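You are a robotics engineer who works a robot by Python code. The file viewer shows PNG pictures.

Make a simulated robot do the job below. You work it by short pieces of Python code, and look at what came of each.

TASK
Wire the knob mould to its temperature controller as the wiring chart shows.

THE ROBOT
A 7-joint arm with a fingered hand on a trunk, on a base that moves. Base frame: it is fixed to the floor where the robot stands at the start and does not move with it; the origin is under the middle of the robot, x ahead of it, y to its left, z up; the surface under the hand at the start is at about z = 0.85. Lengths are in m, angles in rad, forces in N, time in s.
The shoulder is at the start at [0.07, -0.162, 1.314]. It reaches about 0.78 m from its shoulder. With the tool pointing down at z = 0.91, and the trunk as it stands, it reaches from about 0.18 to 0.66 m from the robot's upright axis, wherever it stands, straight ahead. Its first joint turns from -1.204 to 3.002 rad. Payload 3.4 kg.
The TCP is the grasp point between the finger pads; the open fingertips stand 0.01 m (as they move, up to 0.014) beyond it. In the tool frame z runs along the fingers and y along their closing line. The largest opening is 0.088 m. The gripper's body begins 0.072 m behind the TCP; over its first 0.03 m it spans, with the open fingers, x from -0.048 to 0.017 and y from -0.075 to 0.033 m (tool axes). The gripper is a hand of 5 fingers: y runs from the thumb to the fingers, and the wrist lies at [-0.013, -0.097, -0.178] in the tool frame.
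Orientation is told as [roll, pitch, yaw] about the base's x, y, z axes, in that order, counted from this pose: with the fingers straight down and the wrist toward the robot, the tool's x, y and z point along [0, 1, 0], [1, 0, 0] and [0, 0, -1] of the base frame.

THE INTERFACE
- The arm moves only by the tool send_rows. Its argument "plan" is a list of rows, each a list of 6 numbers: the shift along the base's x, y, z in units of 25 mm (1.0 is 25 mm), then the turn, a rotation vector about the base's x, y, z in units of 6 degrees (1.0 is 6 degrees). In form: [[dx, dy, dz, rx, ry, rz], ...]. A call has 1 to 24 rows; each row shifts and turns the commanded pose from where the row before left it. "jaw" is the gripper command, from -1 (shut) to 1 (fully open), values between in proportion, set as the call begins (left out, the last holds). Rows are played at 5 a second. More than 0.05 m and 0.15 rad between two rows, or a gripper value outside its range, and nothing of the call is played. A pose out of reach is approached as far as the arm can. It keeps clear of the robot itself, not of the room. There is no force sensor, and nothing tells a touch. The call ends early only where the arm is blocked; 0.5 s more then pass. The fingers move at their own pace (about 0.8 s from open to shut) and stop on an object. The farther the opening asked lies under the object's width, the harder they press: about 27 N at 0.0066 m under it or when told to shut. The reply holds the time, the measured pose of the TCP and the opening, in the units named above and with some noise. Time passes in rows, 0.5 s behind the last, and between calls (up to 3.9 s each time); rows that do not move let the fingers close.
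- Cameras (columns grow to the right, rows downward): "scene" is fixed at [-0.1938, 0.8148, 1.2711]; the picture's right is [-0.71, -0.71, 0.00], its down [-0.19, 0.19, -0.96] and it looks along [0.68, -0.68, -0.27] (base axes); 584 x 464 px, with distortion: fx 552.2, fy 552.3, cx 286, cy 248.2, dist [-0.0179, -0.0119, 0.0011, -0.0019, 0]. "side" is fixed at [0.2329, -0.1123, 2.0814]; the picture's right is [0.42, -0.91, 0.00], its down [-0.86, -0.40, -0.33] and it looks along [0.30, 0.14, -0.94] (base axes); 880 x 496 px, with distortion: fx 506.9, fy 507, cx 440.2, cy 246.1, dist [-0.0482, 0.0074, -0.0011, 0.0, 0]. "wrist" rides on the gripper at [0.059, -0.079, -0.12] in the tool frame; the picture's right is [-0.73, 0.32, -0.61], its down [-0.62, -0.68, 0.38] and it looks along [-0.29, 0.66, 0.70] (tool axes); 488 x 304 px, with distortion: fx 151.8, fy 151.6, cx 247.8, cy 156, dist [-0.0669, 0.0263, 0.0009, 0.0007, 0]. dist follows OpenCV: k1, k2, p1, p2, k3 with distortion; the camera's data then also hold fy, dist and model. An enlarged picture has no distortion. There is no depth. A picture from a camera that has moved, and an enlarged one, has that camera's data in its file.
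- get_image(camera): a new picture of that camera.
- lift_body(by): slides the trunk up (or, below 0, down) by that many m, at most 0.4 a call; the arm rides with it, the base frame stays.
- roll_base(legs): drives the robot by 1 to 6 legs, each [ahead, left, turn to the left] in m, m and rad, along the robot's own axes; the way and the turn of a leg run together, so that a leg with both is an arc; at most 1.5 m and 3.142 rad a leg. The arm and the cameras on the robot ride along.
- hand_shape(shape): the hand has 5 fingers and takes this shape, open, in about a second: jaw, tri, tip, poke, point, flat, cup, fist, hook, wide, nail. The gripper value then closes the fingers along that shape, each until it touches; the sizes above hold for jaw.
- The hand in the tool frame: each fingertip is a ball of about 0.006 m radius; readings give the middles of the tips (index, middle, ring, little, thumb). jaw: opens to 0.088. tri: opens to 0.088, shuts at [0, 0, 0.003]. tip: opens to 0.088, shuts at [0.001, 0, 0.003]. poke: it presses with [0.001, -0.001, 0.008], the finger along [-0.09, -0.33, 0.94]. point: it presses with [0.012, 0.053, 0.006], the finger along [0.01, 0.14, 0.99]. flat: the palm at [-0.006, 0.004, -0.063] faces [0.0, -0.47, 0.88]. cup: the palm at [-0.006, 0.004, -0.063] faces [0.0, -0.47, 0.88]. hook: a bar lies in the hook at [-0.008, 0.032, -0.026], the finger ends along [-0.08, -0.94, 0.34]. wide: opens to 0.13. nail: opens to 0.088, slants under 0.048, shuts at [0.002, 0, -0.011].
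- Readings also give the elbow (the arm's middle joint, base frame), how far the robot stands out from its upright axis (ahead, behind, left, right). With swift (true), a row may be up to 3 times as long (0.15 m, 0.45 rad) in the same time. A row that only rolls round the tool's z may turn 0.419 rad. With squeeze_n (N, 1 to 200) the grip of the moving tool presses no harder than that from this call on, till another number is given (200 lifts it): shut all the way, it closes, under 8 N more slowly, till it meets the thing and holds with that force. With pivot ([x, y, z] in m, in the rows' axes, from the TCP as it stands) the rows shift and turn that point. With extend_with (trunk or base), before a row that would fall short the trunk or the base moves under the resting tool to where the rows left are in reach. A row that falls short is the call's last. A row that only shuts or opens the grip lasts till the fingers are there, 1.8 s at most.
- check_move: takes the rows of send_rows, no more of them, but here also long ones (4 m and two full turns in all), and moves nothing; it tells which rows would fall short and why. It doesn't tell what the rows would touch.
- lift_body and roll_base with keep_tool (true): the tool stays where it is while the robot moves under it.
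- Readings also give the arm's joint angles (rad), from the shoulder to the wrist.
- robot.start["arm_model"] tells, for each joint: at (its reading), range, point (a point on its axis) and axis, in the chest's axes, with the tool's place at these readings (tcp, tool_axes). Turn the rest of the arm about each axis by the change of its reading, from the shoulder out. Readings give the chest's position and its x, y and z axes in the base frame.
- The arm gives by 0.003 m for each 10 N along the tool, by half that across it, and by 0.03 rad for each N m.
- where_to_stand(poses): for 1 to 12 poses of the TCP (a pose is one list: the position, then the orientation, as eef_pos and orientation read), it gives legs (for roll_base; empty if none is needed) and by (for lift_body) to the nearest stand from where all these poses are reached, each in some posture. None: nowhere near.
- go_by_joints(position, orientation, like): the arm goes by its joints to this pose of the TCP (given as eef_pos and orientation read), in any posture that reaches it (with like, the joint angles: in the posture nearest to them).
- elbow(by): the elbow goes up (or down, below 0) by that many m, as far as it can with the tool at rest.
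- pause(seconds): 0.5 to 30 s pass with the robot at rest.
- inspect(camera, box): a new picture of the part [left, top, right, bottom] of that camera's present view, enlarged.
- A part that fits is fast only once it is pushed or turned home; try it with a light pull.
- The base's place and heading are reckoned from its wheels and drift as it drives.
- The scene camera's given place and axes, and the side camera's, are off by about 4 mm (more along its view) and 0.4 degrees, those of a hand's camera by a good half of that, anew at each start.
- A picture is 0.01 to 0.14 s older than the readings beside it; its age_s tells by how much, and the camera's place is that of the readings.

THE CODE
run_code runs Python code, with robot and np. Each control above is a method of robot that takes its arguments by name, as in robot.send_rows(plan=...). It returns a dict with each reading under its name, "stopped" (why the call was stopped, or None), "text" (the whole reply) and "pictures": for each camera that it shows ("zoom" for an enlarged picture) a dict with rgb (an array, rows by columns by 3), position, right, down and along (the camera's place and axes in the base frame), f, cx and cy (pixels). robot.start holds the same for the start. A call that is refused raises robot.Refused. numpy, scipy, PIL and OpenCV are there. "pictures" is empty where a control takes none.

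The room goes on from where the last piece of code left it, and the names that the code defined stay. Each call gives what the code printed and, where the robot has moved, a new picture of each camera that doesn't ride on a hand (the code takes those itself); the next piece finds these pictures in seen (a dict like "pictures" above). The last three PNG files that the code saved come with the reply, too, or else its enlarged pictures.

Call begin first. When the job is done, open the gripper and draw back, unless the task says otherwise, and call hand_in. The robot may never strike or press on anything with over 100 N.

Request:
begin()

```text
The code runs in /workdir/runs/start0.
t: 0.0
eef_pos: [0.4473, -0.3153, 1.1948]
orientation: [0.002, 0.001, 0.002]
width: 0.0875
shape: jaw
fingertips: [[0.0047, 0.0485, 0.0017], [-0.0086, 0.0498, 0.003], [-0.0237, 0.0503, 0.0003], [-0.0362, 0.0481, -0.0158], [0.0, -0.0497, 0.0006]]
joint angles: [-0.239, 1.923, 0.232, 2.122, -1.749, 0.878, -2.328]
elbow: [0.1233, -0.4485, 1.419]
trunk travel left (down, up): [-0.8, 0.14]
robot x, y, heading: [0.0025, 0.0026, -0.005]
stands out: [0.512, 0.261, 0.261, 0.527]
chest position: [0.0006, -0.0036, 1.3124]
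chest axes: [[1.0, 0.0, -0.0002], [0.0, 1.0, 0.0022], [0.0002, -0.0022, 1.0]]
at 0 s; pictures: scene, side
```

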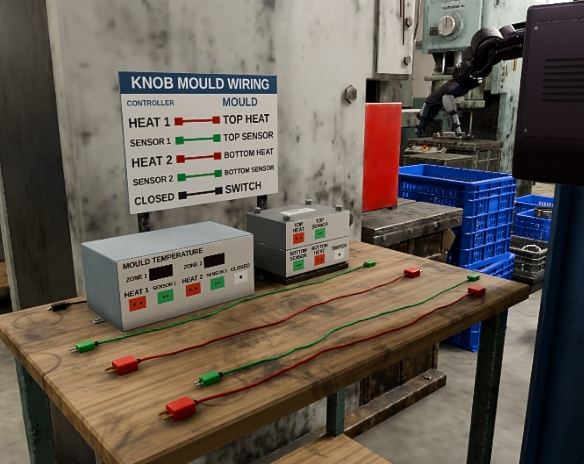

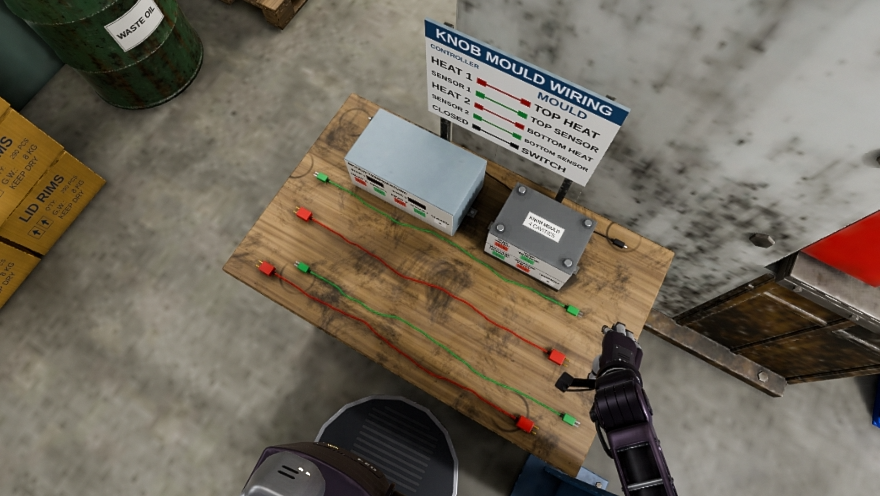

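```python
print(robot.start.keys())
print(robot.start['arm_model'])
for k,v in robot.start['pictures'].items():
    print(k,{a:b for a,b in v.items() if a!='rgb'})
from PIL import Image
def save(p,n): Image.fromarray(np.asarray(p['rgb']).astype(np.uint8)).save(n)
r=robot.inspect(camera='scene',box=[110,60,290,220]); save(r['pictures']['zoom'],'a.png')
print({a:b for a,b in r['pictures']['zoom'].items() if a!='rgb'}, r['pictures']['zoom']['rgb'].shape)
r=robot.inspect(camera='scene',box=[105,230,265,340]); save(r['pictures']['zoom'],'b.png')
r=robot.inspect(camera='scene',box=[240,190,380,295]); save(r['pictures']['zoom'],'c.png')
```

```text
dict_keys(['stopped', 'text', 't', 'eef_pos', 'orientation', 'width', 'shape', 'fingertips', 'joint angles', 'elbow', 'trunk travel left (down, up)', 'robot x, y, heading', 'stands out', 'chest position', 'chest axes', 'pictures', 'arm_model'])
{'at': [-0.23876, 1.92265, 0.23283, 2.12215, -1.74882, 0.87808, -2.32879], 'range': [[-1.15192, 2.96706], [-0.40143, 2.56563], [-2.56563, 2.56563], [0.03491, 2.51327], [-2.86234, 2.86234], [-1.41372, 1.41372], [-3.00197, 3.00197]], 'point': [[0.0697, -0.0922, 0.0002], [0.0697, -0.1587, 0.0004], [0.0773, -0.2457, 0.0316], [0.1233, -0.4462, 0.1039], [0.2075, -0.4211, 0.0956], [0.3507, -0.3219, 0.0613], [0.3838, -0.322, 0.0174]], 'axis': [[0.0, -1.0, 0.0022], [-0.9717, 0.0005, 0.2364], [0.0815, -0.938, 0.3369], [-0.0083, 0.3374, 0.9413], [0.8063, 0.5591, -0.1933], [-0.5807, 0.6856, -0.439], [0.6018, -0.0016, -0.7986]], 'slides': [False, False, False, False, False, False, False], 'tcp': [0.4475, -0.3097, -0.1165], 'tool_axes': [[-0.001, 1.0, -0.0028], [1.0, 0.001, 0.0], [0.0, -0.0028, -1.0]]}
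scene {'position': array([-0.1938,  0.8148,  1.2711]), 'right': array([-0.7074, -0.7068,  0.    ]), 'down': array([-0.19  ,  0.1901, -0.9632]), 'along': array([ 0.6808, -0.6813, -0.2688]), 'f': 552.2, 'cx': 286.0, 'cy': 248.2, 'fy': 552.3, 'dist': array([-0.0179, -0.0119,  0.0011, -0.0019,  0.    ]), 'model': 'radial', 'age_s': 0.107}
wrist {'position': array([ 0.3694, -0.2563,  1.3162]), 'right': array([ 0.3223, -0.7264,  0.607 ]), 'down': array([-0.6812, -0.6233, -0.3841]), 'along': array([ 0.6574, -0.2898, -0.6957]), 'f': 151.8, 'cx': 247.8, 'cy': 156.0, 'fy': 151.6, 'dist': array([-0.0669,  0.0263,  0.0009,  0.0007,  0.    ]), 'model': 'radial', 'age_s': 0.047}
side {'position': array([ 0.2329, -0.1123,  2.0814]), 'right': array([ 0.4226, -0.9063,  0.    ]), 'down': array([-0.8552, -0.3987, -0.3312]), 'along': array([ 0.3002,  0.1399, -0.9436]), 'f': 506.9, 'cx': 440.2, 'cy': 246.1, 'fy': 507.0, 'dist': array([-0.0482,  0.0074, -0.0011,  0.    ,  0.    ]), 'model': 'radial', 'age_s': 0.102}
{'position': array([-0.1938,  0.8148,  1.2711]), 'right': array([-0.7074, -0.7068,  0.    ]), 'down': array([-0.19  ,  0.1901, -0.9632]), 'along': array([ 0.6808, -0.6813, -0.2688]), 'f': 1585.7, 'cx': 539.3, 'cy': 543.0, 'age_s': 0.107} (462, 584, 3)
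at 0 s; pictures: a.png, b.png, c.png
```

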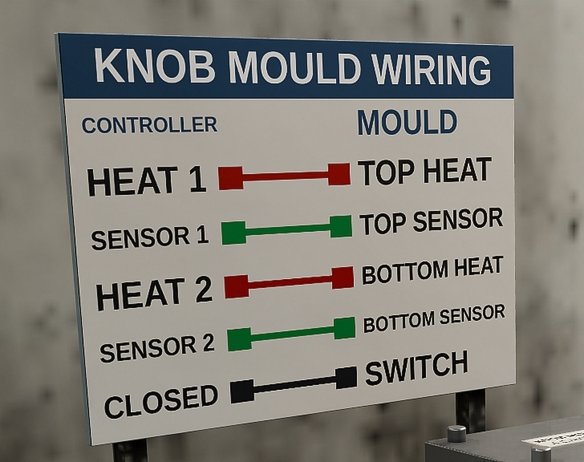

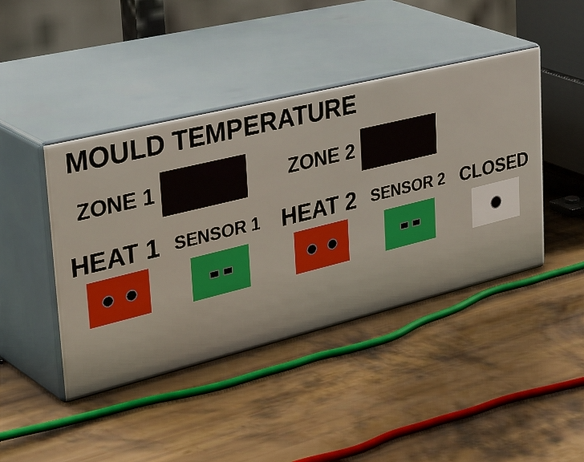

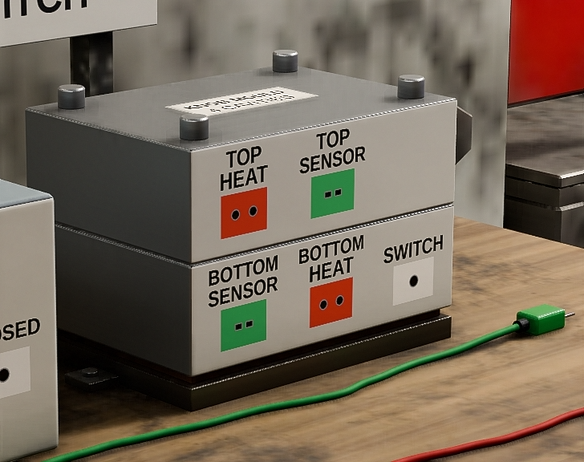

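```python
def zoom(cam,box,n=None):
    r=robot.inspect(camera=cam,box=box); p=r['pictures']['zoom']
    if n: save(p,n)
    return p
Z={}
Z['s1']=zoom('scene',[30,270,220,430],'a.png')
Z['d1']=zoom('side',[220,80,500,300],'b.png')
Z['d2']=zoom('side',[440,160,700,450],'c.png')
```

```text
at 0 s; pictures: a.png, b.png, c.png
```

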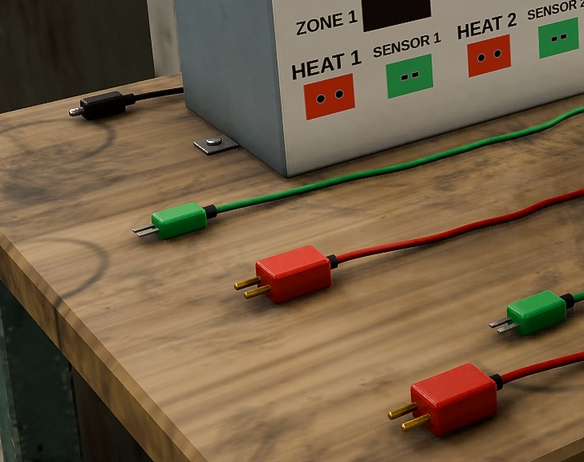

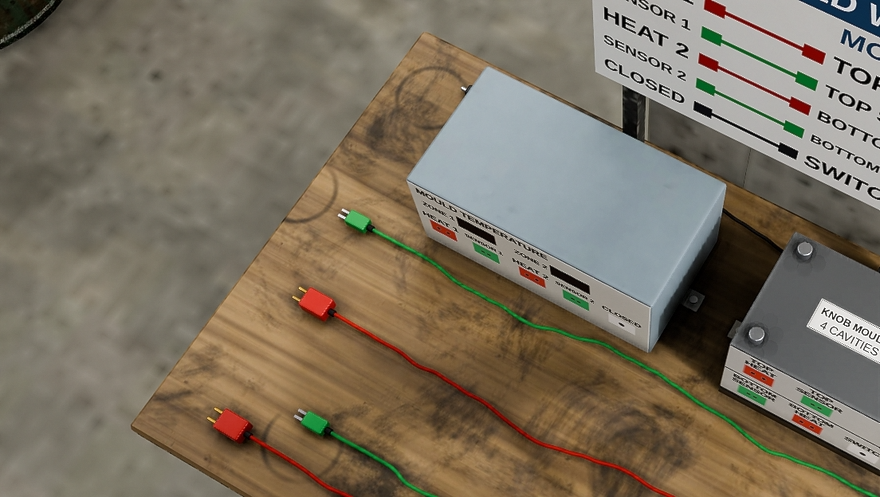

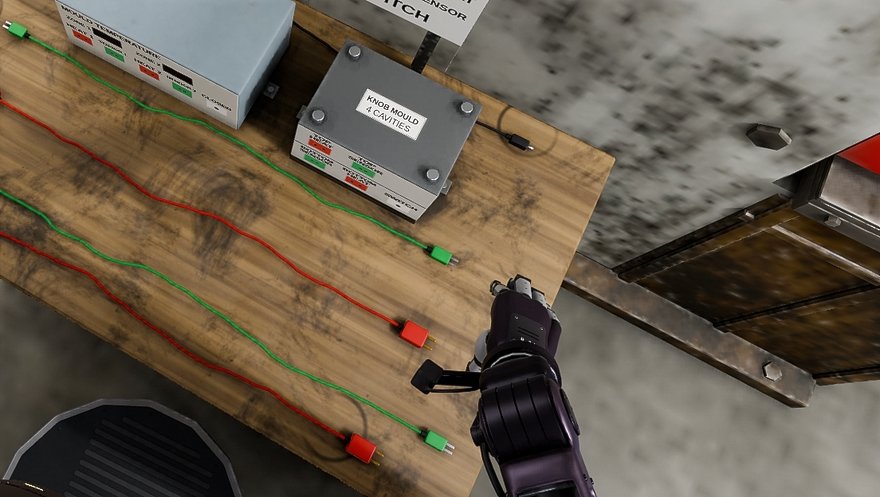

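```python
import cv2
def ray(p,u,v):
    if 'dist' in p and p.get('dist') is not None:
        K=np.array([[p['f'],0,p['cx']],[0,p.get('fy',p['f']),p['cy']],[0,0,1]])
        x,y=cv2.undistortPoints(np.array([[[u,v]]],float),K,np.array(p['dist'],float))[0,0]
    else:
        x=(u-p['cx'])/p['f']; y=(v-p['cy'])/p.get('fy',p['f'])
    d=np.array(p['right'])*x+np.array(p['down'])*y+np.array(p['along'])
    return np.array(p['position'],float), d/np.linalg.norm(d)
def proj(p,X):
    X=np.atleast_2d(np.array(X,float))-np.array(p['position'])
    c=np.stack([X@p['right'],X@p['down'],X@p['along']],1)
    K=np.array([[p['f'],0,p['cx']],[0,p.get('fy',p['f']),p['cy']],[0,0,1]])
    d=np.array(p['dist'],float) if 'dist' in p else np.zeros(5)
    return cv2.projectPoints(c,np.zeros(3),np.zeros(3),K,d)[0][:,0]
def onz(p,u,v,z):
    o,d=ray(p,u,v); return o+d*(z-o[2])/d[2]
def tri(*obs):
    A=np.zeros((3,3));b=np.zeros(3);rs=[]
    for p,u,v in obs:
        o,d=ray(p,u,v);M=np.eye(3)-np.outer(d,d);A+=M;b+=M@o;rs.append((o,M))
    X=np.linalg.solve(A,b)
    return X,[float(np.linalg.norm(M@(X-o))) for o,M in rs]
np.set_printoptions(precision=4,suppress=True,linewidth=160)
def tile(ims,n,cols=2):
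    h=max(i.shape[0] for i in ims);w=max(i.shape[1] for i in ims)
    rows=(len(ims)+cols-1)//cols
    T=np.zeros((rows*h,cols*w,3),np.uint8)
    for k,i in enumerate(ims): T[(k//cols)*h:(k//cols)*h+i.shape[0],(k%cols)*w:(k%cols)*w+i.shape[1]]=i
    Image.fromarray(T).save(n)
Z['g1']=zoom('scene',[60,325,150,395],'a.png')
Z['g2']=zoom('scene',[145,360,235,430],'b.png')
Z['g3']=zoom('scene',[30,275,110,335],'c.png')
```

```text
at 0 s; pictures: a.png, b.png, c.png
```

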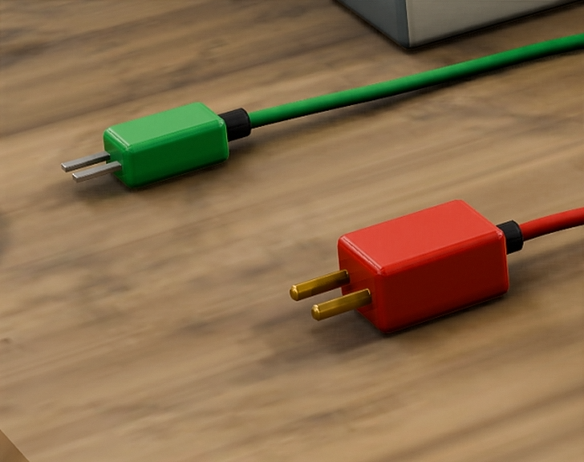

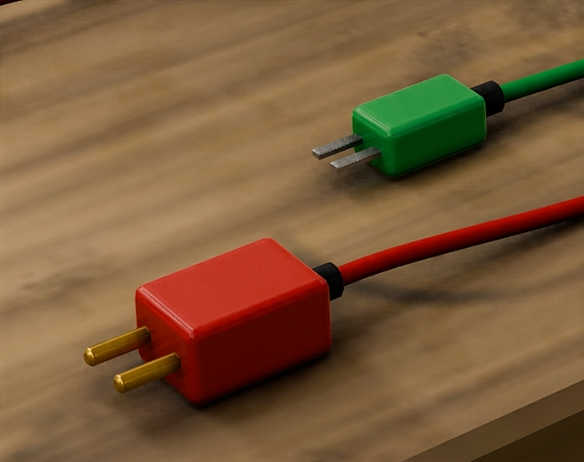

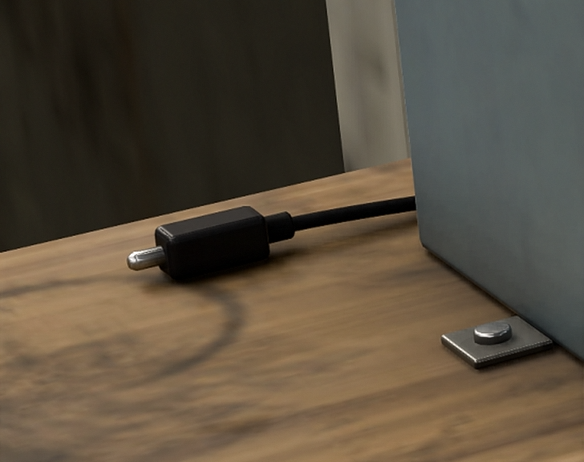

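```python
ims=[]
for nm,c in dict(h1=(137,303),s1=(165,296),h2=(193,289),s2=(217,283),cl=(240,277)).items():
    Z['c_'+nm]=zoom('scene',[c[0]-24,c[1]-19,c[0]+24,c[1]+19]); ims.append(Z['c_'+nm]['rgb']); print(nm,Z['c_'+nm]['f'],Z['c_'+nm]['rgb'].shape)
tile(ims,'a.png',3)
ims=[]
for nm,c in dict(th=(298,238),ts=(320,233),bs=(298,265),bh=(319,259),sw=(339,254)).items():
    Z['m_'+nm]=zoom('scene',[c[0]-24,c[1]-19,c[0]+24,c[1]+19]); ims.append(Z['m_'+nm]['rgb'])
tile(ims,'b.png',3)
```

```text
h1 6705.5 (462, 584, 3)
s1 6705.5 (462, 584, 3)
h2 6721.1 (462, 584, 3)
s2 6721.1 (462, 584, 3)
cl 6705.5 (462, 584, 3)
at 0 s; pictures: a.png, b.png
```

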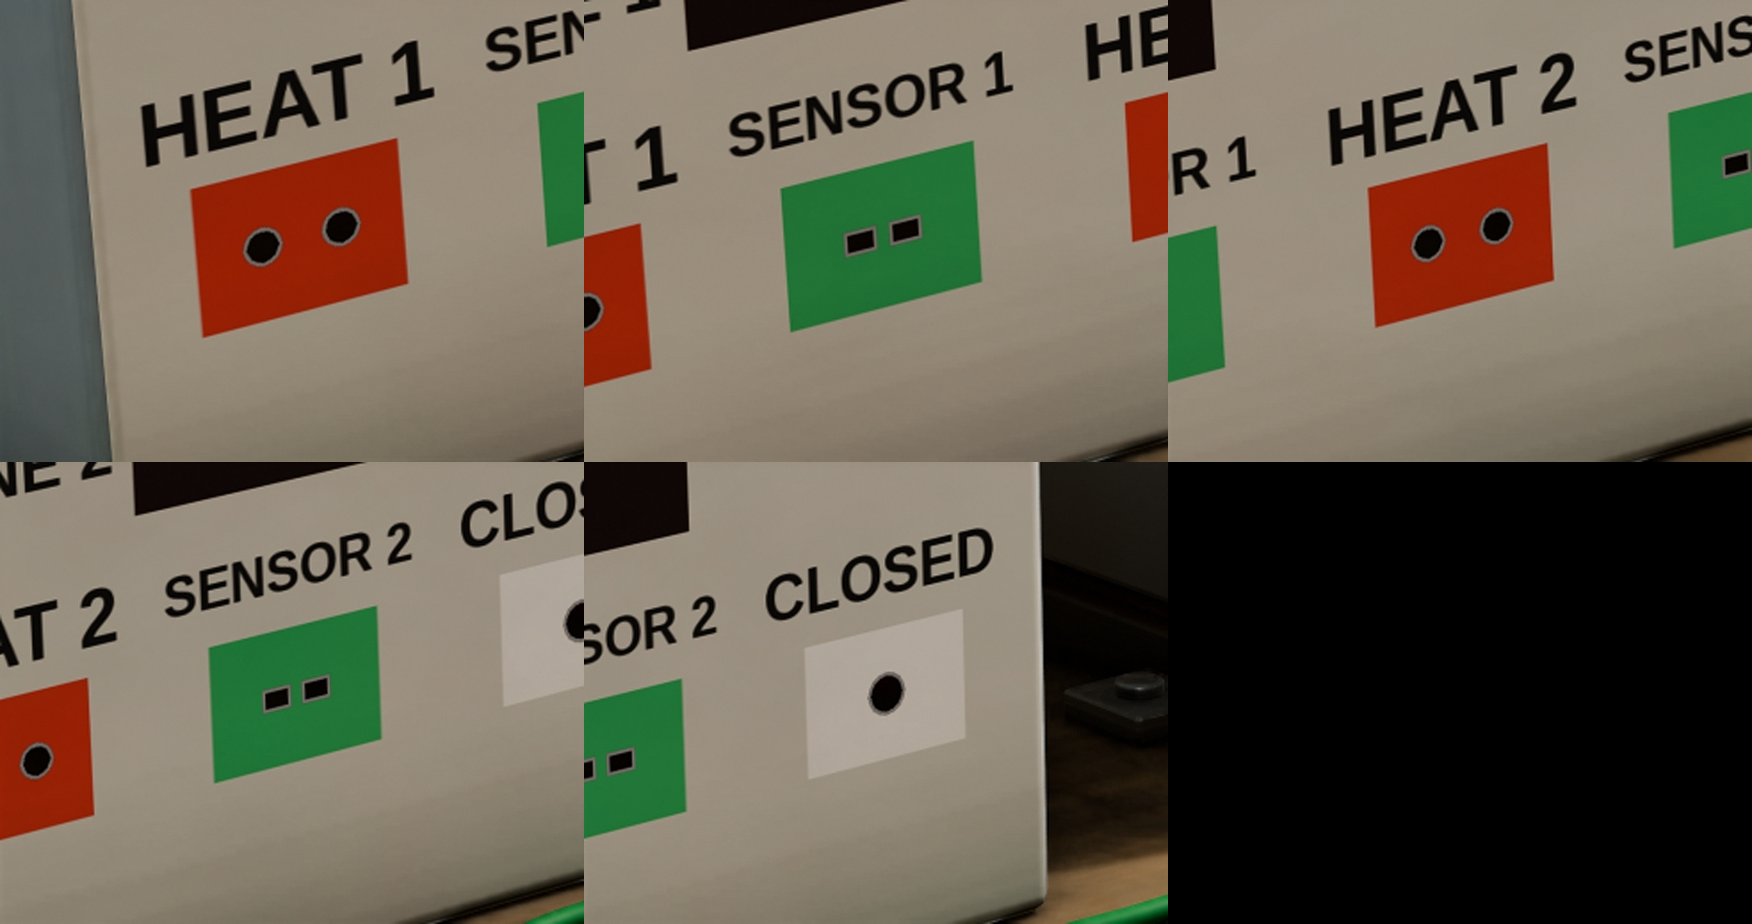

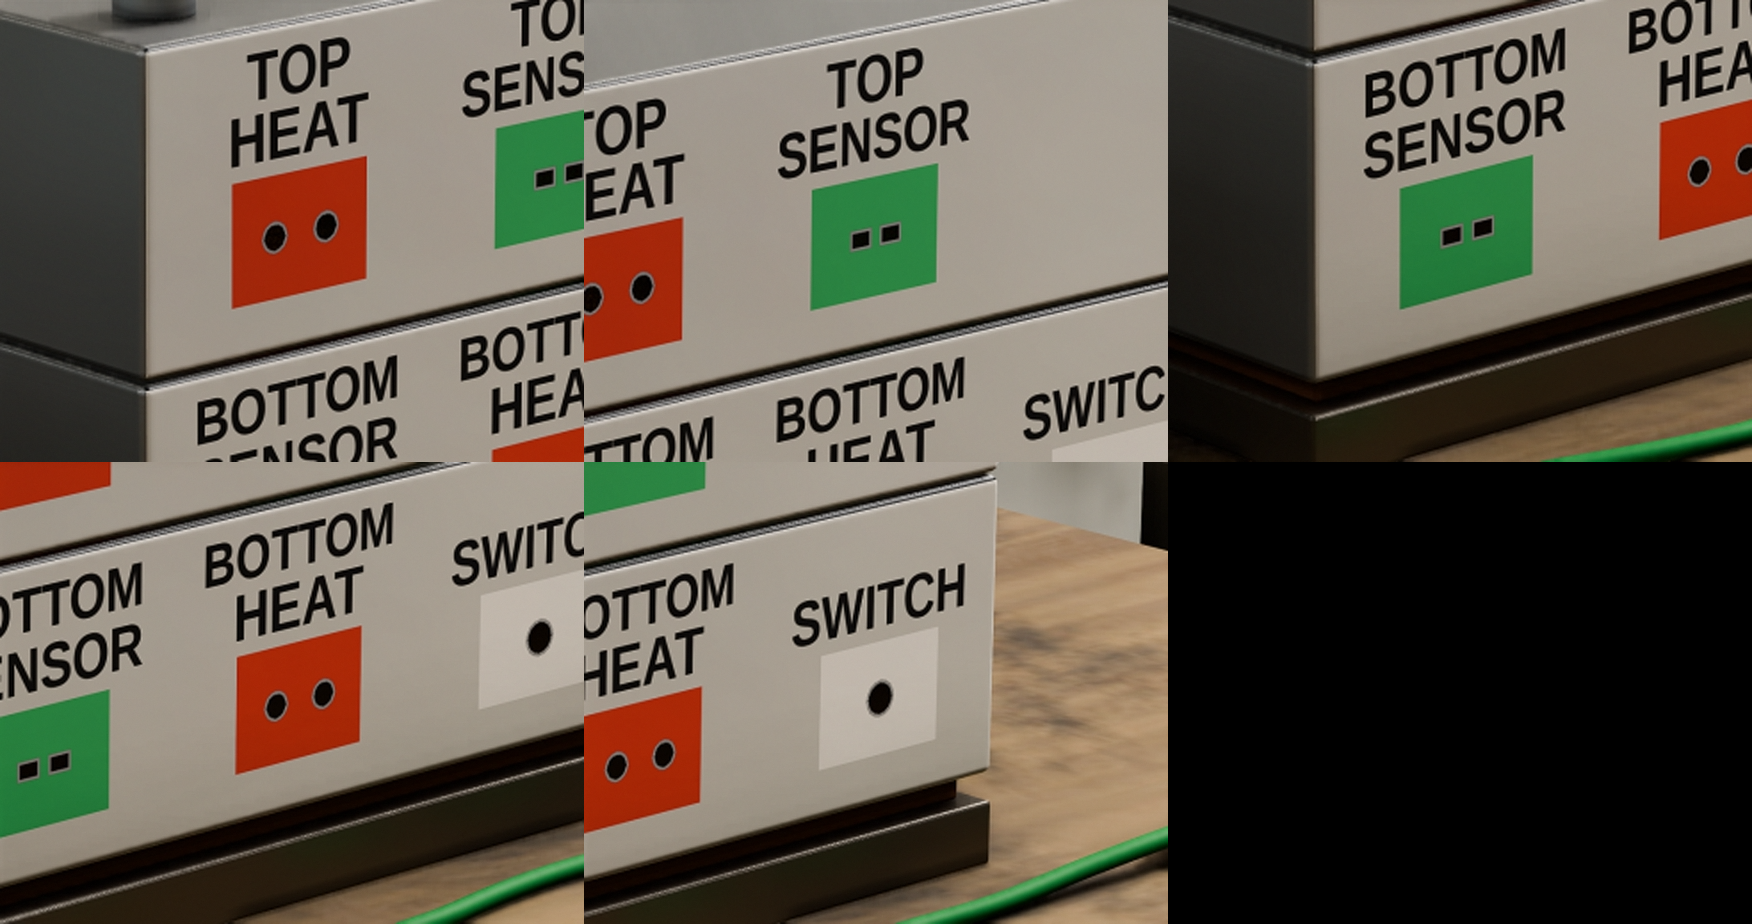

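```python
Z['sc']=zoom('side',[340,155,470,240],'a.png')
Z['sm']=zoom('side',[480,225,590,295],'b.png')
print(Z['sc']['rgb'].shape)
r=robot.get_image(camera='wrist'); save(r['pictures']['wrist'],'c.png')
```

```text
(497, 880, 3)
at 0 s; pictures: a.png, b.png, c.png
```

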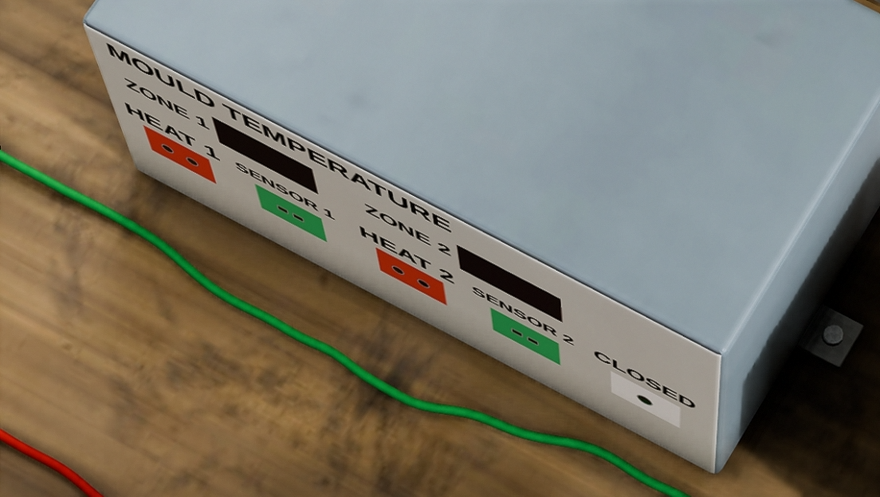

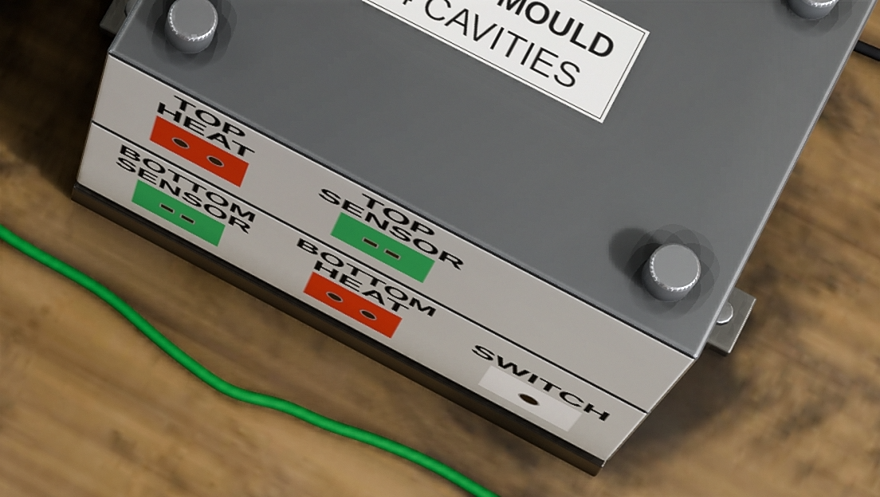

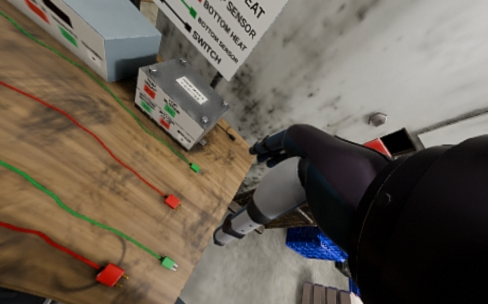

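```python
obs=dict(
h1=((Z['c_h1'],301.5,236.5),(Z['sc'],180.5,155)),
s1=((Z['c_s1'],882.5-584,235.5),(Z['sc'],291.5,214)),
h2=((Z['c_h2'],1462-1168,234.5),(Z['sc'],411.5,277)),
s2=((Z['c_s2'],296,693.5-462),(Z['sc'],525.5,337)),
cl=((Z['c_cl'],886-584,693-462),(Z['sc'],645,400)),
th=((Z['m_th'],300,232),(Z['sm'],198.5,152.5)),
ts=((Z['m_ts'],875.5-584,236.5),(Z['sm'],382,248)),
bs=((Z['m_bs'],1467-1168,231.5),(Z['sm'],177.5,213.5)),
bh=((Z['m_bh'],299.5,699.5-462),(Z['sm'],352,305)),
sw=((Z['m_sw'],880-584,698-462),(Z['sm'],529.5,399)))
S0={}
for k,o in obs.items():
    X,e=tri(*o);S0[k]=X;print(k,X,np.round(e,4))
sd=robot.start['pictures']['side'];sn=robot.start['pictures']['scene']
for nm,a,b in [('g1L',(85,346),(321,177)),('r1L',(125,365),(304,214)),('g2L',(209,379),(303,267)),('r2L',(181,408),(266,268)),('g1R',(369,264),(572,310)),('r1R',(412,272),(556,356)),('g2R',(473,278),(569,418)),('r2R',(477,291),(526,424))]:
    print(nm,*tri((sn,*a),(sd,*b)))
print('table',[onz(sd,*q,0.85) for q in [(354,94),(223,268),(575,476),(675,253)]])
print('blackR',onz(sd,618,243,0.857),'blackL',onz(sn,59,306,0.857))
print('ctrl top',[onz(sd,*q,0.955) for q in [(346,157),(381,109),(487,160),(452,217)]])
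print(tri((sn,118,264),(sd,346,157)),tri((sn,254,235),(sd,452,217)))
print(tri((sn,286,223),(sd,489,232)),tri((sn,349,210),(sd,571,277)))
print('chart',tri((sn,119,71),(sd,425,20)),tri((sn,277,75),(sd,630,109)),tri((sn,129,214),(sd,428,111)),tri((sn,278,193),(sd,586,186)))
```

```text
h1 [0.6847 0.3271 0.8943] [0.0002 0.0002]
s1 [0.6801 0.2693 0.8942] [0.0004 0.0004]
h2 [0.6753 0.2076 0.8941] [0.0004 0.0004]
s2 [0.6708 0.1499 0.8942] [0.0005 0.0005]
cl [0.6659 0.0902 0.8944] [0.0005 0.0005]
th [ 0.653  -0.0753  0.9521] [0.0011 0.0011]
ts [ 0.6478 -0.1432  0.9521] [0.0011 0.0011]
bs [ 0.6529 -0.0754  0.8873] [0.001 0.001]
bh [ 0.6478 -0.1433  0.8873] [0.0011 0.0011]
sw [ 0.6424 -0.2112  0.8872] [0.0012 0.0012]
g1L [0.666  0.4447 0.8541] [0.0007375214907263867, 0.0007375214907266527]
r1L [0.5524 0.4319 0.855 ] [0.0003352439344408531, 0.0003352439344406816]
g2L [0.4251 0.3619 0.8525] [0.00029584380465770885, 0.00029584380465775954]
r2L [0.3815 0.4436 0.8576] [0.000968438313313356, 0.0009684383133135491]
g1R [ 0.6117 -0.2954  0.8505] [0.0015729831569260856, 0.0015729831569258068]
r1R [ 0.4874 -0.2991  0.857 ] [0.0004347599817349504, 0.0004347599817349849]
g2R [ 0.3683 -0.3786  0.8511] [0.0008171021910253747, 0.0008171021910252665]
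r2R [ 0.3147 -0.292   0.8544] [0.001381712859268967, 0.0013817128592690227]
table [array([0.9417, 0.4933, 0.85  ]), array([0.3358, 0.5487, 0.85  ]), array([ 0.256, -0.436,  0.85 ]), array([ 0.864 , -0.4887,  0.85  ])]
blackR [ 0.8238 -0.3431  0.857 ] blackL [0.8728 0.3996 0.857 ]
ctrl top [array([0.7064, 0.37  , 0.955 ]), array([0.8697, 0.3551, 0.955 ]), array([0.8482, 0.045 , 0.955 ]), array([0.6704, 0.0603, 0.955 ])]
(array([0.6948, 0.3577, 0.9775]), [0.002883740344216987, 0.0028837403442169224]) (array([0.6601, 0.0563, 0.982 ]), [0.0002352079259269945, 0.00023520792592692059])
(array([ 0.6579, -0.0379,  0.9932]), [0.0003052844962019724, 0.0003052844962019521]) (array([ 0.6392, -0.2446,  0.9946]), [0.003968167330540629, 0.0039681673305406685])
chart (array([0.8794, 0.2215, 1.3173]), [0.0006033427502304284, 0.000603342750230202]) (array([ 0.8509, -0.1971,  1.3191]), [0.0014156826910726123, 0.0014156826910724767]) (array([0.8785, 0.2226, 1.0191]), [0.0018577730535179738, 0.0018577730535183027]) (array([ 0.8498, -0.1998,  1.0174]), [0.00028393527676545764, 0.0002839352767653587])
at 0 s; pictures: none, as the robot has not moved
```

```python
from scipy.spatial.transform import Rotation as Rot
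R0=np.array([[0,1,0],[1,0,0],[0,0,-1.]]).T
def o2R(o): return Rot.from_euler('xyz',o).as_matrix()@R0
def R2o(R): return Rot.from_matrix(R@R0.T).as_euler('xyz')
ST={'r':robot.start}
def upd(r):
    if 'eef_pos' in r: ST['r']=r
    return r
def cur():
    r=ST['r']; return np.array(r['eef_pos'],float),o2R(r['orientation'])
def show(r=None):
    r=r or ST['r']
    print('t',r['t'],'pos',np.array(r['eef_pos']),'ori',np.array(r['orientation']),'w',r['width'],'q',np.round(r['joint angles'],2),'base',r['robot x, y, heading'],'chestz',r['chest position'][2],'STOP' if r['stopped'] else '',r['stopped'] or '')
def rows_to(p0,Ra,p1,Rb,step=0.03,rstep=0.12,n=None):
    d=np.array(p1)-p0; rv=Rot.from_matrix(Rb@Ra.T).as_rotvec()
    n=n or max(1,int(np.ceil(max(np.linalg.norm(d)/step,np.linalg.norm(rv)/rstep))))
    return [list(map(float,np.r_[d/n/0.025,rv/n/np.radians(6)]))]*n
def send(rows,**kw):
    r=None
    for i in range(0,len(rows),24):
        r=upd(robot.send_rows(plan=rows[i:i+24],**kw))
        if r['stopped']: print('STOPPED',r['stopped']); break
    return r
def goto(p,R=None,step=0.03,rstep=0.12,**kw):
    p0,Ra=cur()
    return send(rows_to(p0,Ra,p,Ra if R is None else R,step,rstep),**kw)
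def chk(p,R=None):
    p0,Ra=cur()
    r=robot.check_move(plan=rows_to(p0,Ra,p,Ra if R is None else R,n=12)); return r['text']
print(chk([0.45,-0.05,1.05],o2R([0,0,0])))
r=goto([0.45,-0.05,1.05],o2R([0,0,0])); print(r['text'])
def zoomat(cam,X,half,n=None,ref=None):
    p=ref or robot.start['pictures'][cam]
    u,v=proj(p,X)[0]; H,W=p['rgb'].shape[:2]
    hv=half*H/W
    u=min(max(u,half),W-half); v=min(max(v,hv),H-hv)
    return zoom(cam,[int(round(u-half)),int(round(v-hv)),int(round(u+half)),int(round(v+hv))],n)
ims=[];ims2=[]
for sh in ['jaw','tri','tip','nail']:
    r=upd(robot.hand_shape(shape=sh)); 
    r=send([[0]*6]*3,jaw=-0.5); print(sh,r['width'],r['fingertips'])
    ims.append(zoomat('scene',np.array([0.43,-0.05,1.11]),70)['rgb'])
    ims2.append(robot.get_image(camera='wrist')['pictures']['wrist']['rgb'])
tile(ims,'a.png');tile(ims2,'b.png')
```

```text
would fall short: row 11, 12 (row 11: joint 1, 2 at its end (1 is at the shoulder); short by 0.021 m and 0.0 rad; another posture of the arm reaches the last pose; with extend_with the robot looks for a place from which the rows are in reach)
fingertips at the last pose, as now bent (base frame): [[0.499, -0.044, 1.049], [0.5, -0.058, 1.048], [0.5, -0.072, 1.051], [0.498, -0.085, 1.067], [0.4, -0.048, 1.05]]
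t: 3.1
eef_pos: [0.4502, -0.0895, 1.0728]
orientation: [0.004, 0.003, 0.0]
width: 0.0877
shape: jaw
fingertips: [[0.0047, 0.0485, 0.0017], [-0.0086, 0.0498, 0.003], [-0.0237, 0.0503, 0.0003], [-0.0362, 0.0481, -0.0158], [0.0, -0.0497, 0.0006]]
joint angles: [-1.161, 2.562, 0.808, 2.269, -2.375, 1.091, -1.164]
elbow: [0.3245, -0.3125, 1.4016]
out of reach, approached as far as the arm can: row 10 (row 10: joint 1, 2 at its end (1 is at the shoulder); short by 0.017 m and 0.0 rad)
joints allow a turn about the tool's z of: [0.0, -0.873]
trunk travel left (down, up): [-0.8, 0.14]
robot x, y, heading: [0.0025, 0.0026, -0.005]
stands out: [0.514, 0.261, 0.261, 0.389]
chest position: [0.0004, -0.0018, 1.3146]
chest axes: [[1.0, 0.0, -0.0007], [0.0, 1.0, 0.0015], [0.0007, -0.0015, 1.0]]
jaw 0.0217 [[0.0057, 0.0163, 0.0025], [-0.0092, 0.0163, 0.0027], [-0.023, 0.0166, 0.0], [-0.0361, 0.0187, -0.0101], [-0.0005, -0.0158, 0.0024]]
tri 0.0212 [[0.0066, 0.0172, 0.003], [-0.0075, 0.0163, 0.0033], [-0.0209, -0.0063, -0.0471], [-0.0311, -0.0077, -0.052], [-0.0001, -0.0169, 0.0015]]
tip 0.0171 [[0.001, 0.0166, 0.0039], [-0.0071, -0.0027, -0.0396], [-0.0209, -0.0063, -0.0471], [-0.0311, -0.0077, -0.052], [0.0005, -0.0184, 0.0033]]
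nail 0.0206 [[0.0019, 0.0157, -0.0104], [-0.0068, -0.0027, -0.0388], [-0.0204, -0.0061, -0.0462], [-0.03, -0.0069, -0.0512], [0.0026, -0.018, -0.0118]]
at 14 s; pictures: scene, side, a.png, b.png
```

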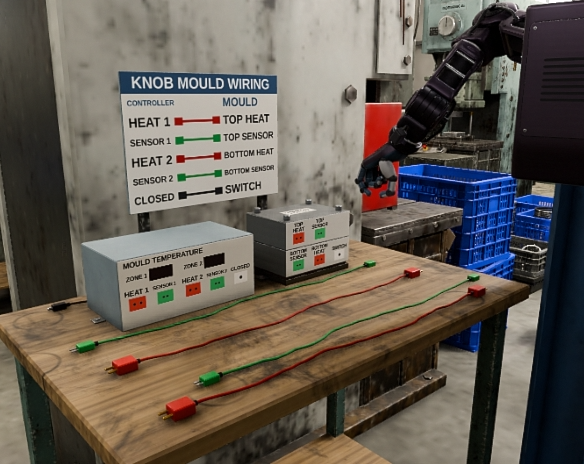

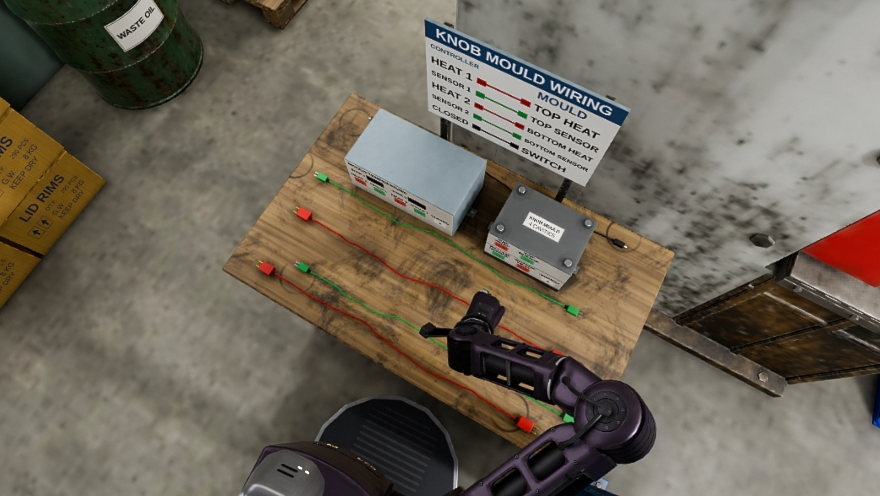

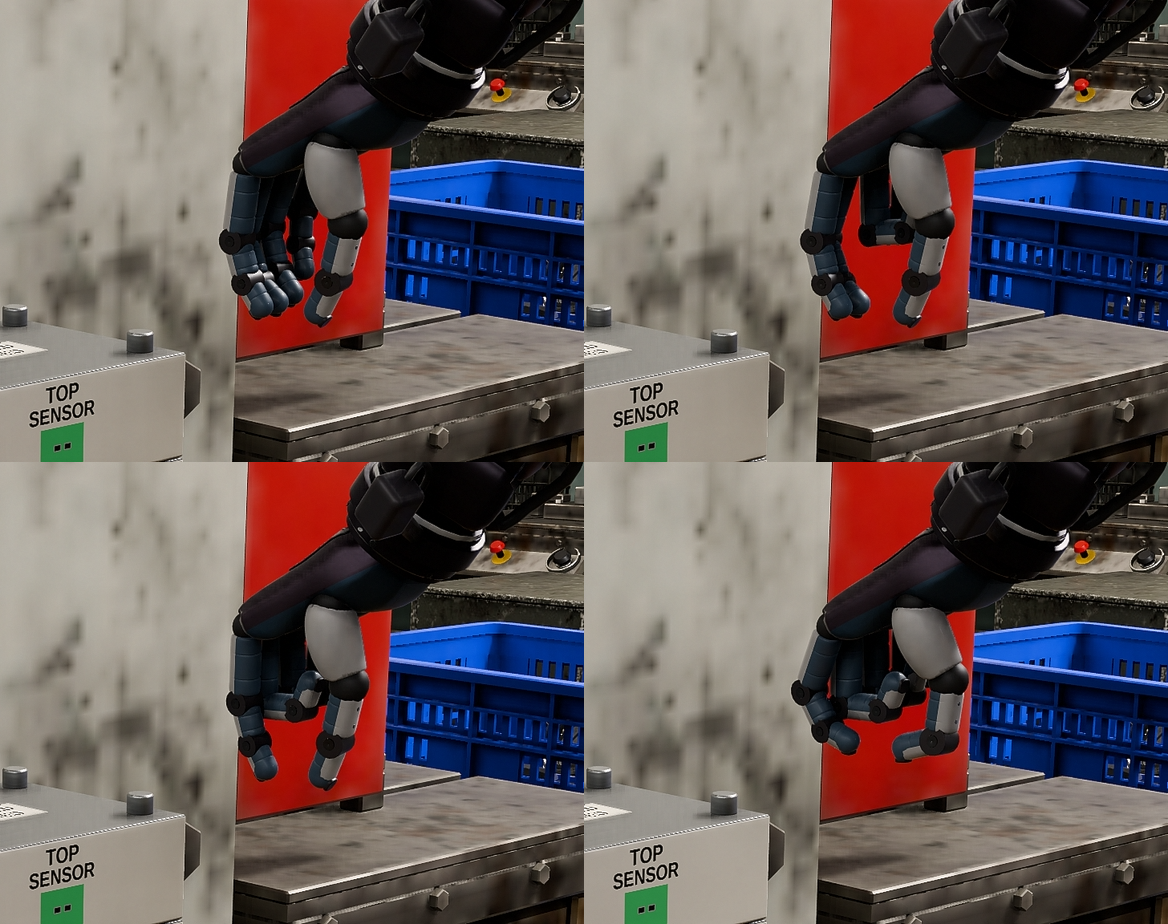

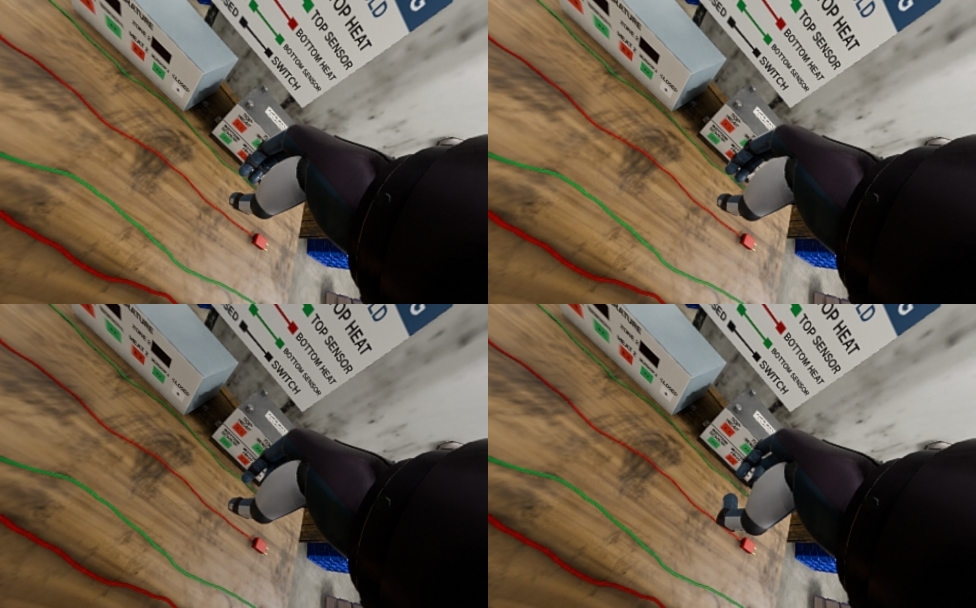

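```python
P0=dict(g1L=[0.666,0.4447,0.854],r1L=[0.5524,0.4319,0.855],g2L=[0.4251,0.3619,0.8525],r2L=[0.3815,0.4436,0.857],g1R=[0.6117,-0.2954,0.852],kR=[0.8238,-0.3431,0.857])
ims=[]
for k,X in P0.items():
    Z['d_'+k]=zoomat('side',np.array(X),30); ims.append(Z['d_'+k]['rgb'])
tile(ims,'a.png',2)
AM=robot.start['arm_model']
q_at=np.array(AM['at']);QR=np.array(AM['range']);PT=np.array(AM['point']);AX=np.array(AM['axis']);AX/=np.linalg.norm(AX,axis=1)[:,None]
TA=np.array(AM['tool_axes']).T; U_,_,Vt_=np.linalg.svd(TA); TA=U_@Vt_
def fk(q,full=False):
    R=np.eye(3);t=np.zeros(3);pts=[];axs=[]
    for i in range(7):
        pts.append(R@PT[i]+t);axs.append(R@AX[i])
        Ri=Rot.from_rotvec(AX[i]*(q[i]-q_at[i])).as_matrix()
        t=t+R@(PT[i]-Ri@PT[i]);R=R@Ri
    p=R@np.array(AM['tcp'])+t
    return (p,R@TA,np.array(pts),np.array(axs)) if full else (p,R@TA)
r=ST['r'];p,R=fk(r['joint angles']);C=np.array(r['chest axes']).T
print(C@p+r['chest position'],r['eef_pos'],R2o(C@R))
```

```text
[ 0.4489 -0.0877  1.0732] [0.4503, -0.0894, 1.0729] [0.0005 0.0036 0.0001]
at 14 s; pictures: a.png
```

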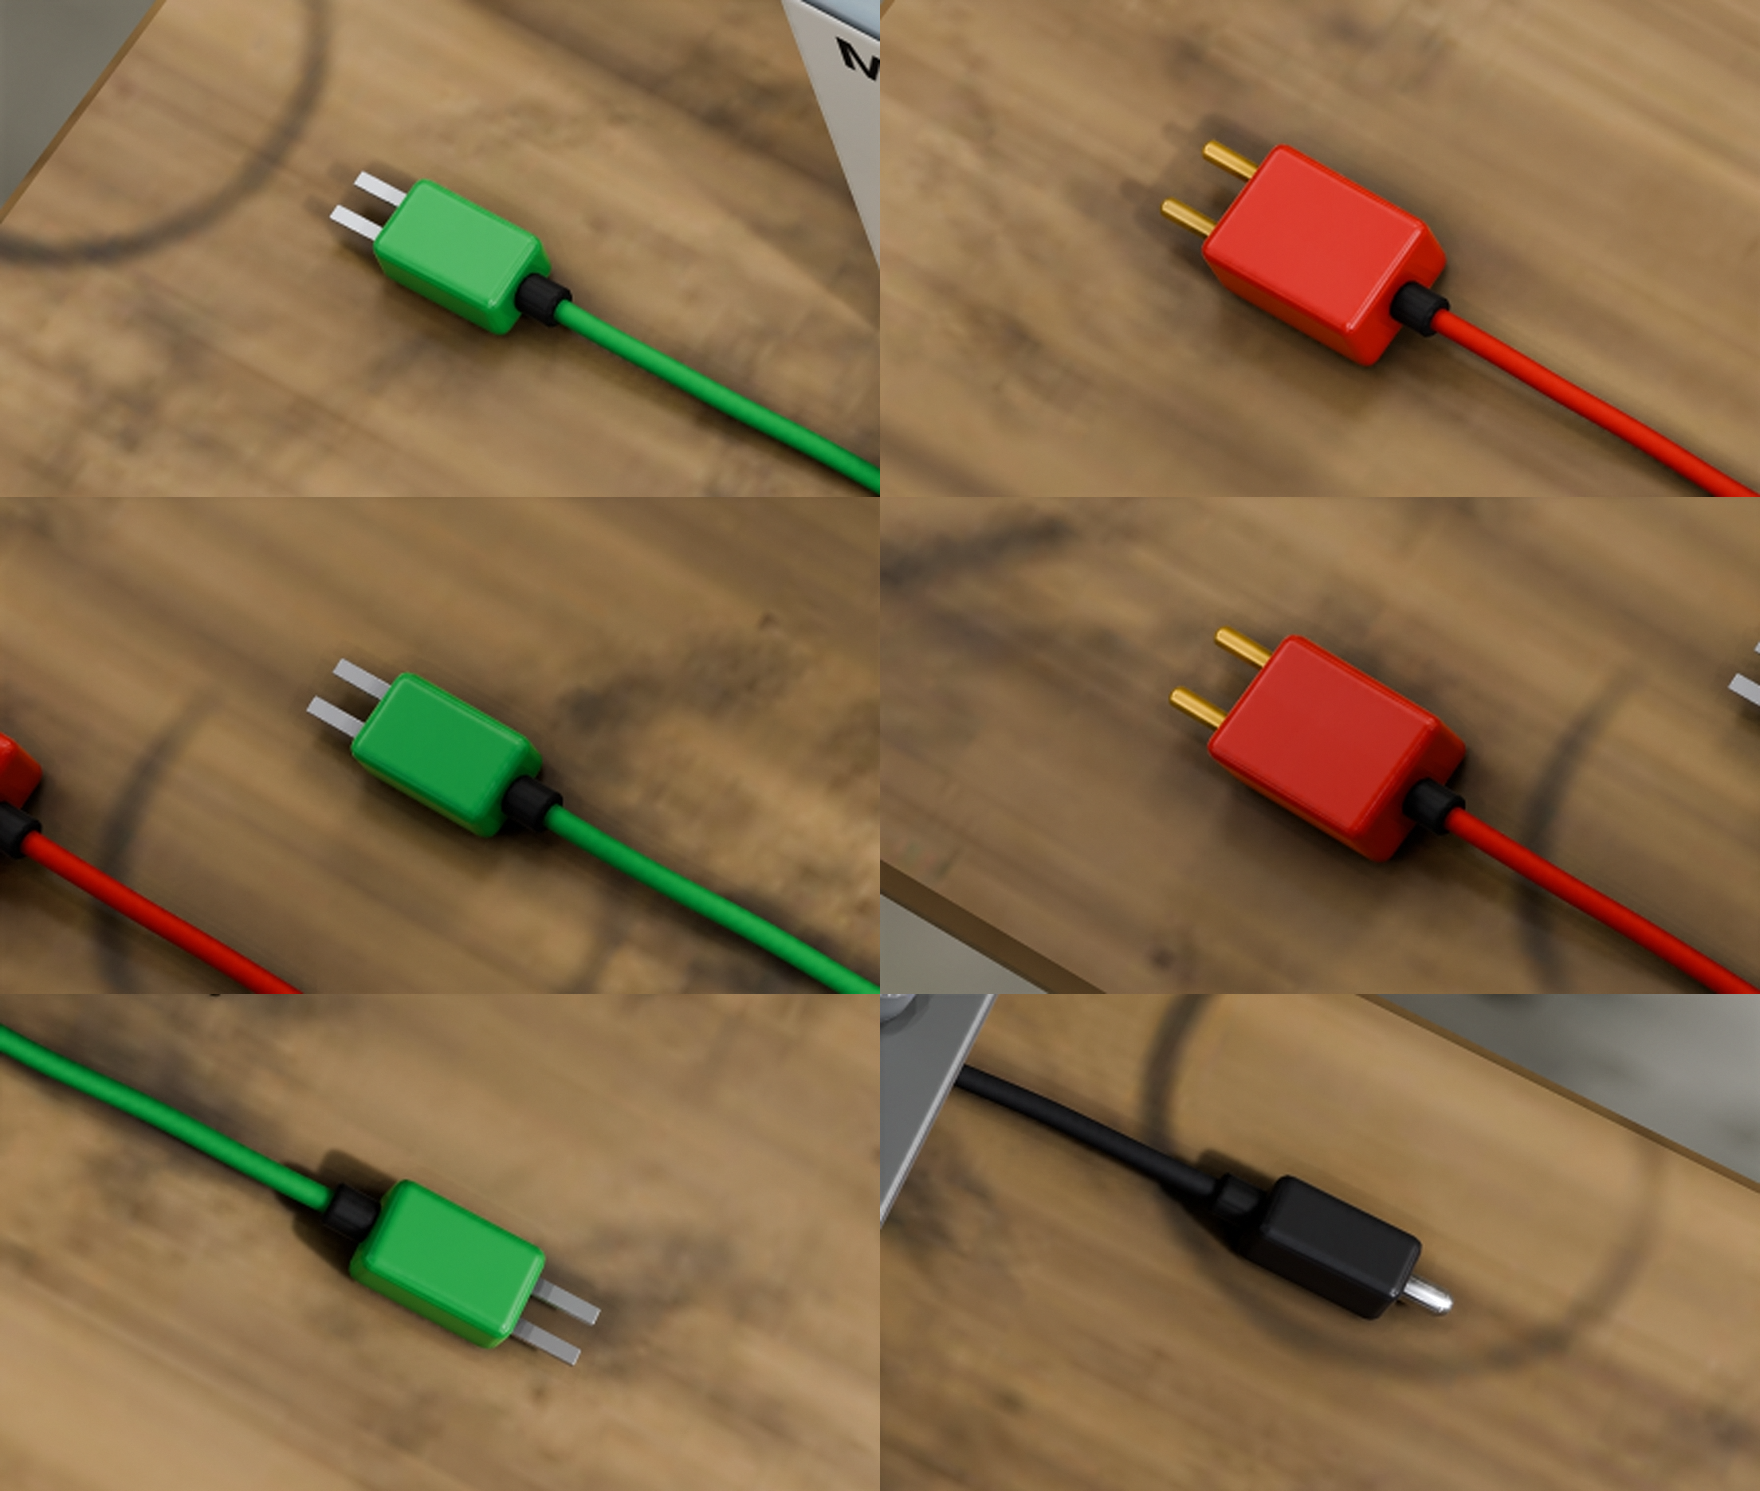

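```python
from scipy.optimize import least_squares
from scipy import ndimage as ndi
def cmask(rgb,col):
    a=cv2.GaussianBlur(rgb.astype(np.float32),(0,0),1.0); R,G,B=a[...,0],a[...,1],a[...,2]
    if col=='r': return (R>2.3*G+6)&(R>25)
    if col=='g': return (G>1.35*R+3)&(G>1.2*B)&(G>18)
def body_mask(p,col,X):
    m=cmask(p['rgb'],col); d=np.linalg.norm(np.array(X)-p['position']); s=p['f']/d
    k=int(0.0065*s)|1
    mo=cv2.morphologyEx(m.astype(np.uint8),cv2.MORPH_OPEN,cv2.getStructuringElement(cv2.MORPH_ELLIPSE,(k,k)))
    lab,n=ndi.label(mo); uv=proj(p,X)[0]
    cs=ndi.center_of_mass(mo,lab,range(1,n+1)); i=int(np.argmin([np.hypot(c[1]-uv[0],c[0]-uv[1]) for c in cs]))+1
    k2=max(3,int(0.002*s)|1)
    return m&(cv2.dilate((lab==i).astype(np.uint8),np.ones((k2,k2),np.uint8))>0)
SG=np.array([[a,b,c] for a in(-1,1) for b in(-1,1) for c in(-1,1)],float)
DIRS=np.stack([np.cos(np.arange(72)*np.pi/36),np.sin(np.arange(72)*np.pi/36)],1)
def supp_mask(m):
    ys,xs=np.nonzero(m); h=cv2.convexHull(np.stack([xs,ys],1).astype(np.int32))[:,0].astype(float); return (h@DIRS.T).max(0)+0.5
def supp_model(p,c,R,dims,rr):
    V=c+(SG*(np.array(dims)/2-rr))@R.T; uv=proj(p,V); s=p['f']/((c-p['position'])@p['along'])
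    return (uv@DIRS.T).max(0)+rr*s,s
for k,col,zs in [('g1L','g','g1'),('r1L','r','g1'),('g2L','g','g2'),('r2L','r','g2')]:
    ps=[Z[zs],Z['d_'+k]]; sm=[supp_mask(body_mask(p,col,P0[k])) for p in ps]
    def f(x):
        R=Rot.from_euler('z',x[3]).as_matrix(); out=[]
        for j,(p,s) in enumerate(zip(ps,sm)):
            m,sc=supp_model(p,x[:3],R,x[4:7],x[7]); 
            if j==1: m=m+DIRS@x[8:10]
            out.append((m-s)/sc*1000)
        return np.r_[np.concatenate(out),x[8:10]*0.02]
    o=least_squares(f,np.r_[P0[k],1.5,0.03,0.02,0.015,0.0015,0,0],loss='soft_l1',f_scale=0.2,x_scale=[.001]*3+[.05]+[.001]*4+[3,3])
    print(k,o.x,np.std(o.fun),'bottom',o.x[2]-o.x[6]/2)
# pins
print('r2L tips',tri((Z['g2'],88,357),(Z['d_r2L'],1218-880,634-497)),tri((Z['g2'],118,384),(Z['d_r2L'],1173-880,694-497)))
print('g2L tips',tri((Z['g2'],316,154),(Z['d_g2L'],337,664-497)),tri((Z['g2'],334,166),(Z['d_g2L'],310,703-497)))
pk=Z['d_kR']
for q in [(1282,1176),(1423,1244),(1395,1302),(1255,1235),(1452,1305),(1407,1285)]: print(onz(pk,q[0]-880,q[1]-994,0.858))
# hole sizes
nrm=np.array([np.cos(0.0793),-np.sin(0.0793),0]);vv=np.array([np.sin(0.0793),np.cos(0.0793),0]);TB=np.stack([nrm,vv,[0,0,1]],1)
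def onu(p,u,v,U=0.6568):
    o,d=ray(p,u,v);X=o+d*(U-o@nrm)/(d@nrm);return TB.T@X
print([onu(Z['c_h1'],*q) for q in [(262,246),(341,227),(246,250),(278,242),(191,189),(408,283)]])
print([onu(Z['c_s1'],q[0]-584,q[1]) for q in [(860,241),(905,230),(847,235),(874,247)]])
print([onu(Z['c_cl'],q[0]-584,q[1]-462) for q in [(871,697),(902,689),(886,674),(886,712)]])
```

```text
g1L [ 0.6681  0.4422  0.8509  1.4872  0.0288  0.0181  0.0128  0.0029 -3.7785 -0.3165] 0.16962051852748808 bottom 0.8445210019467332
r1L [   0.5787    0.4169    0.8387    1.4751    0.0354    0.0265    0.0191    0.0033 -164.1785   57.3443] 0.5628772013742659 bottom 0.8291225628030501
g2L [ 0.4253  0.3602  0.8523  1.4951  0.0283  0.0179  0.0128  0.0025 -5.1742  3.184 ] 0.2582559361554032 bottom 0.8458521569608494
r2L [   0.4043    0.4272    0.8389    1.4811    0.0352    0.0266    0.0191    0.0031 -167.8758   48.4698] 0.5127578232395419 bottom 0.8293365554753248
r2L tips (array([0.3912, 0.472 , 0.8555]), [8.840479772108444e-05, 8.8404797721217e-05]) (array([0.3783, 0.4732, 0.8556]), [4.033164085049644e-06, 4.033164085011706e-06])
g2L tips (array([0.4306, 0.3861, 0.8527]), [1.1308999346629249e-05, 1.130899934660206e-05]) (array([0.4225, 0.3867, 0.853 ]), [0.00014916086106394182, 0.00014916086106392208])
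[ 0.8326 -0.3329  0.858 ]
[ 0.8309 -0.3598  0.858 ]
[ 0.8184 -0.3587  0.858 ]
[ 0.8199 -0.3322  0.858 ]
[ 0.8221 -0.368   0.858 ]
[ 0.8223 -0.3596  0.858 ]
[array([0.6568, 0.387 , 0.8944]), array([0.6568, 0.3739, 0.8942]), array([0.6568, 0.3896, 0.8945]), array([0.6568, 0.3843, 0.8944]), array([0.6568, 0.3976, 0.9064]), array([0.6568, 0.3635, 0.8823])]
[array([0.6568, 0.3266, 0.8944]), array([0.6568, 0.3186, 0.8943]), array([0.6568, 0.3287, 0.896 ]), array([0.6568, 0.3242, 0.8928])]
[array([0.6568, 0.1464, 0.8946]), array([0.6568, 0.1397, 0.8946]), array([0.6568, 0.1431, 0.8982]), array([0.6568, 0.1433, 0.8912])]
at 14 s; pictures: none, as the robot has not moved
```

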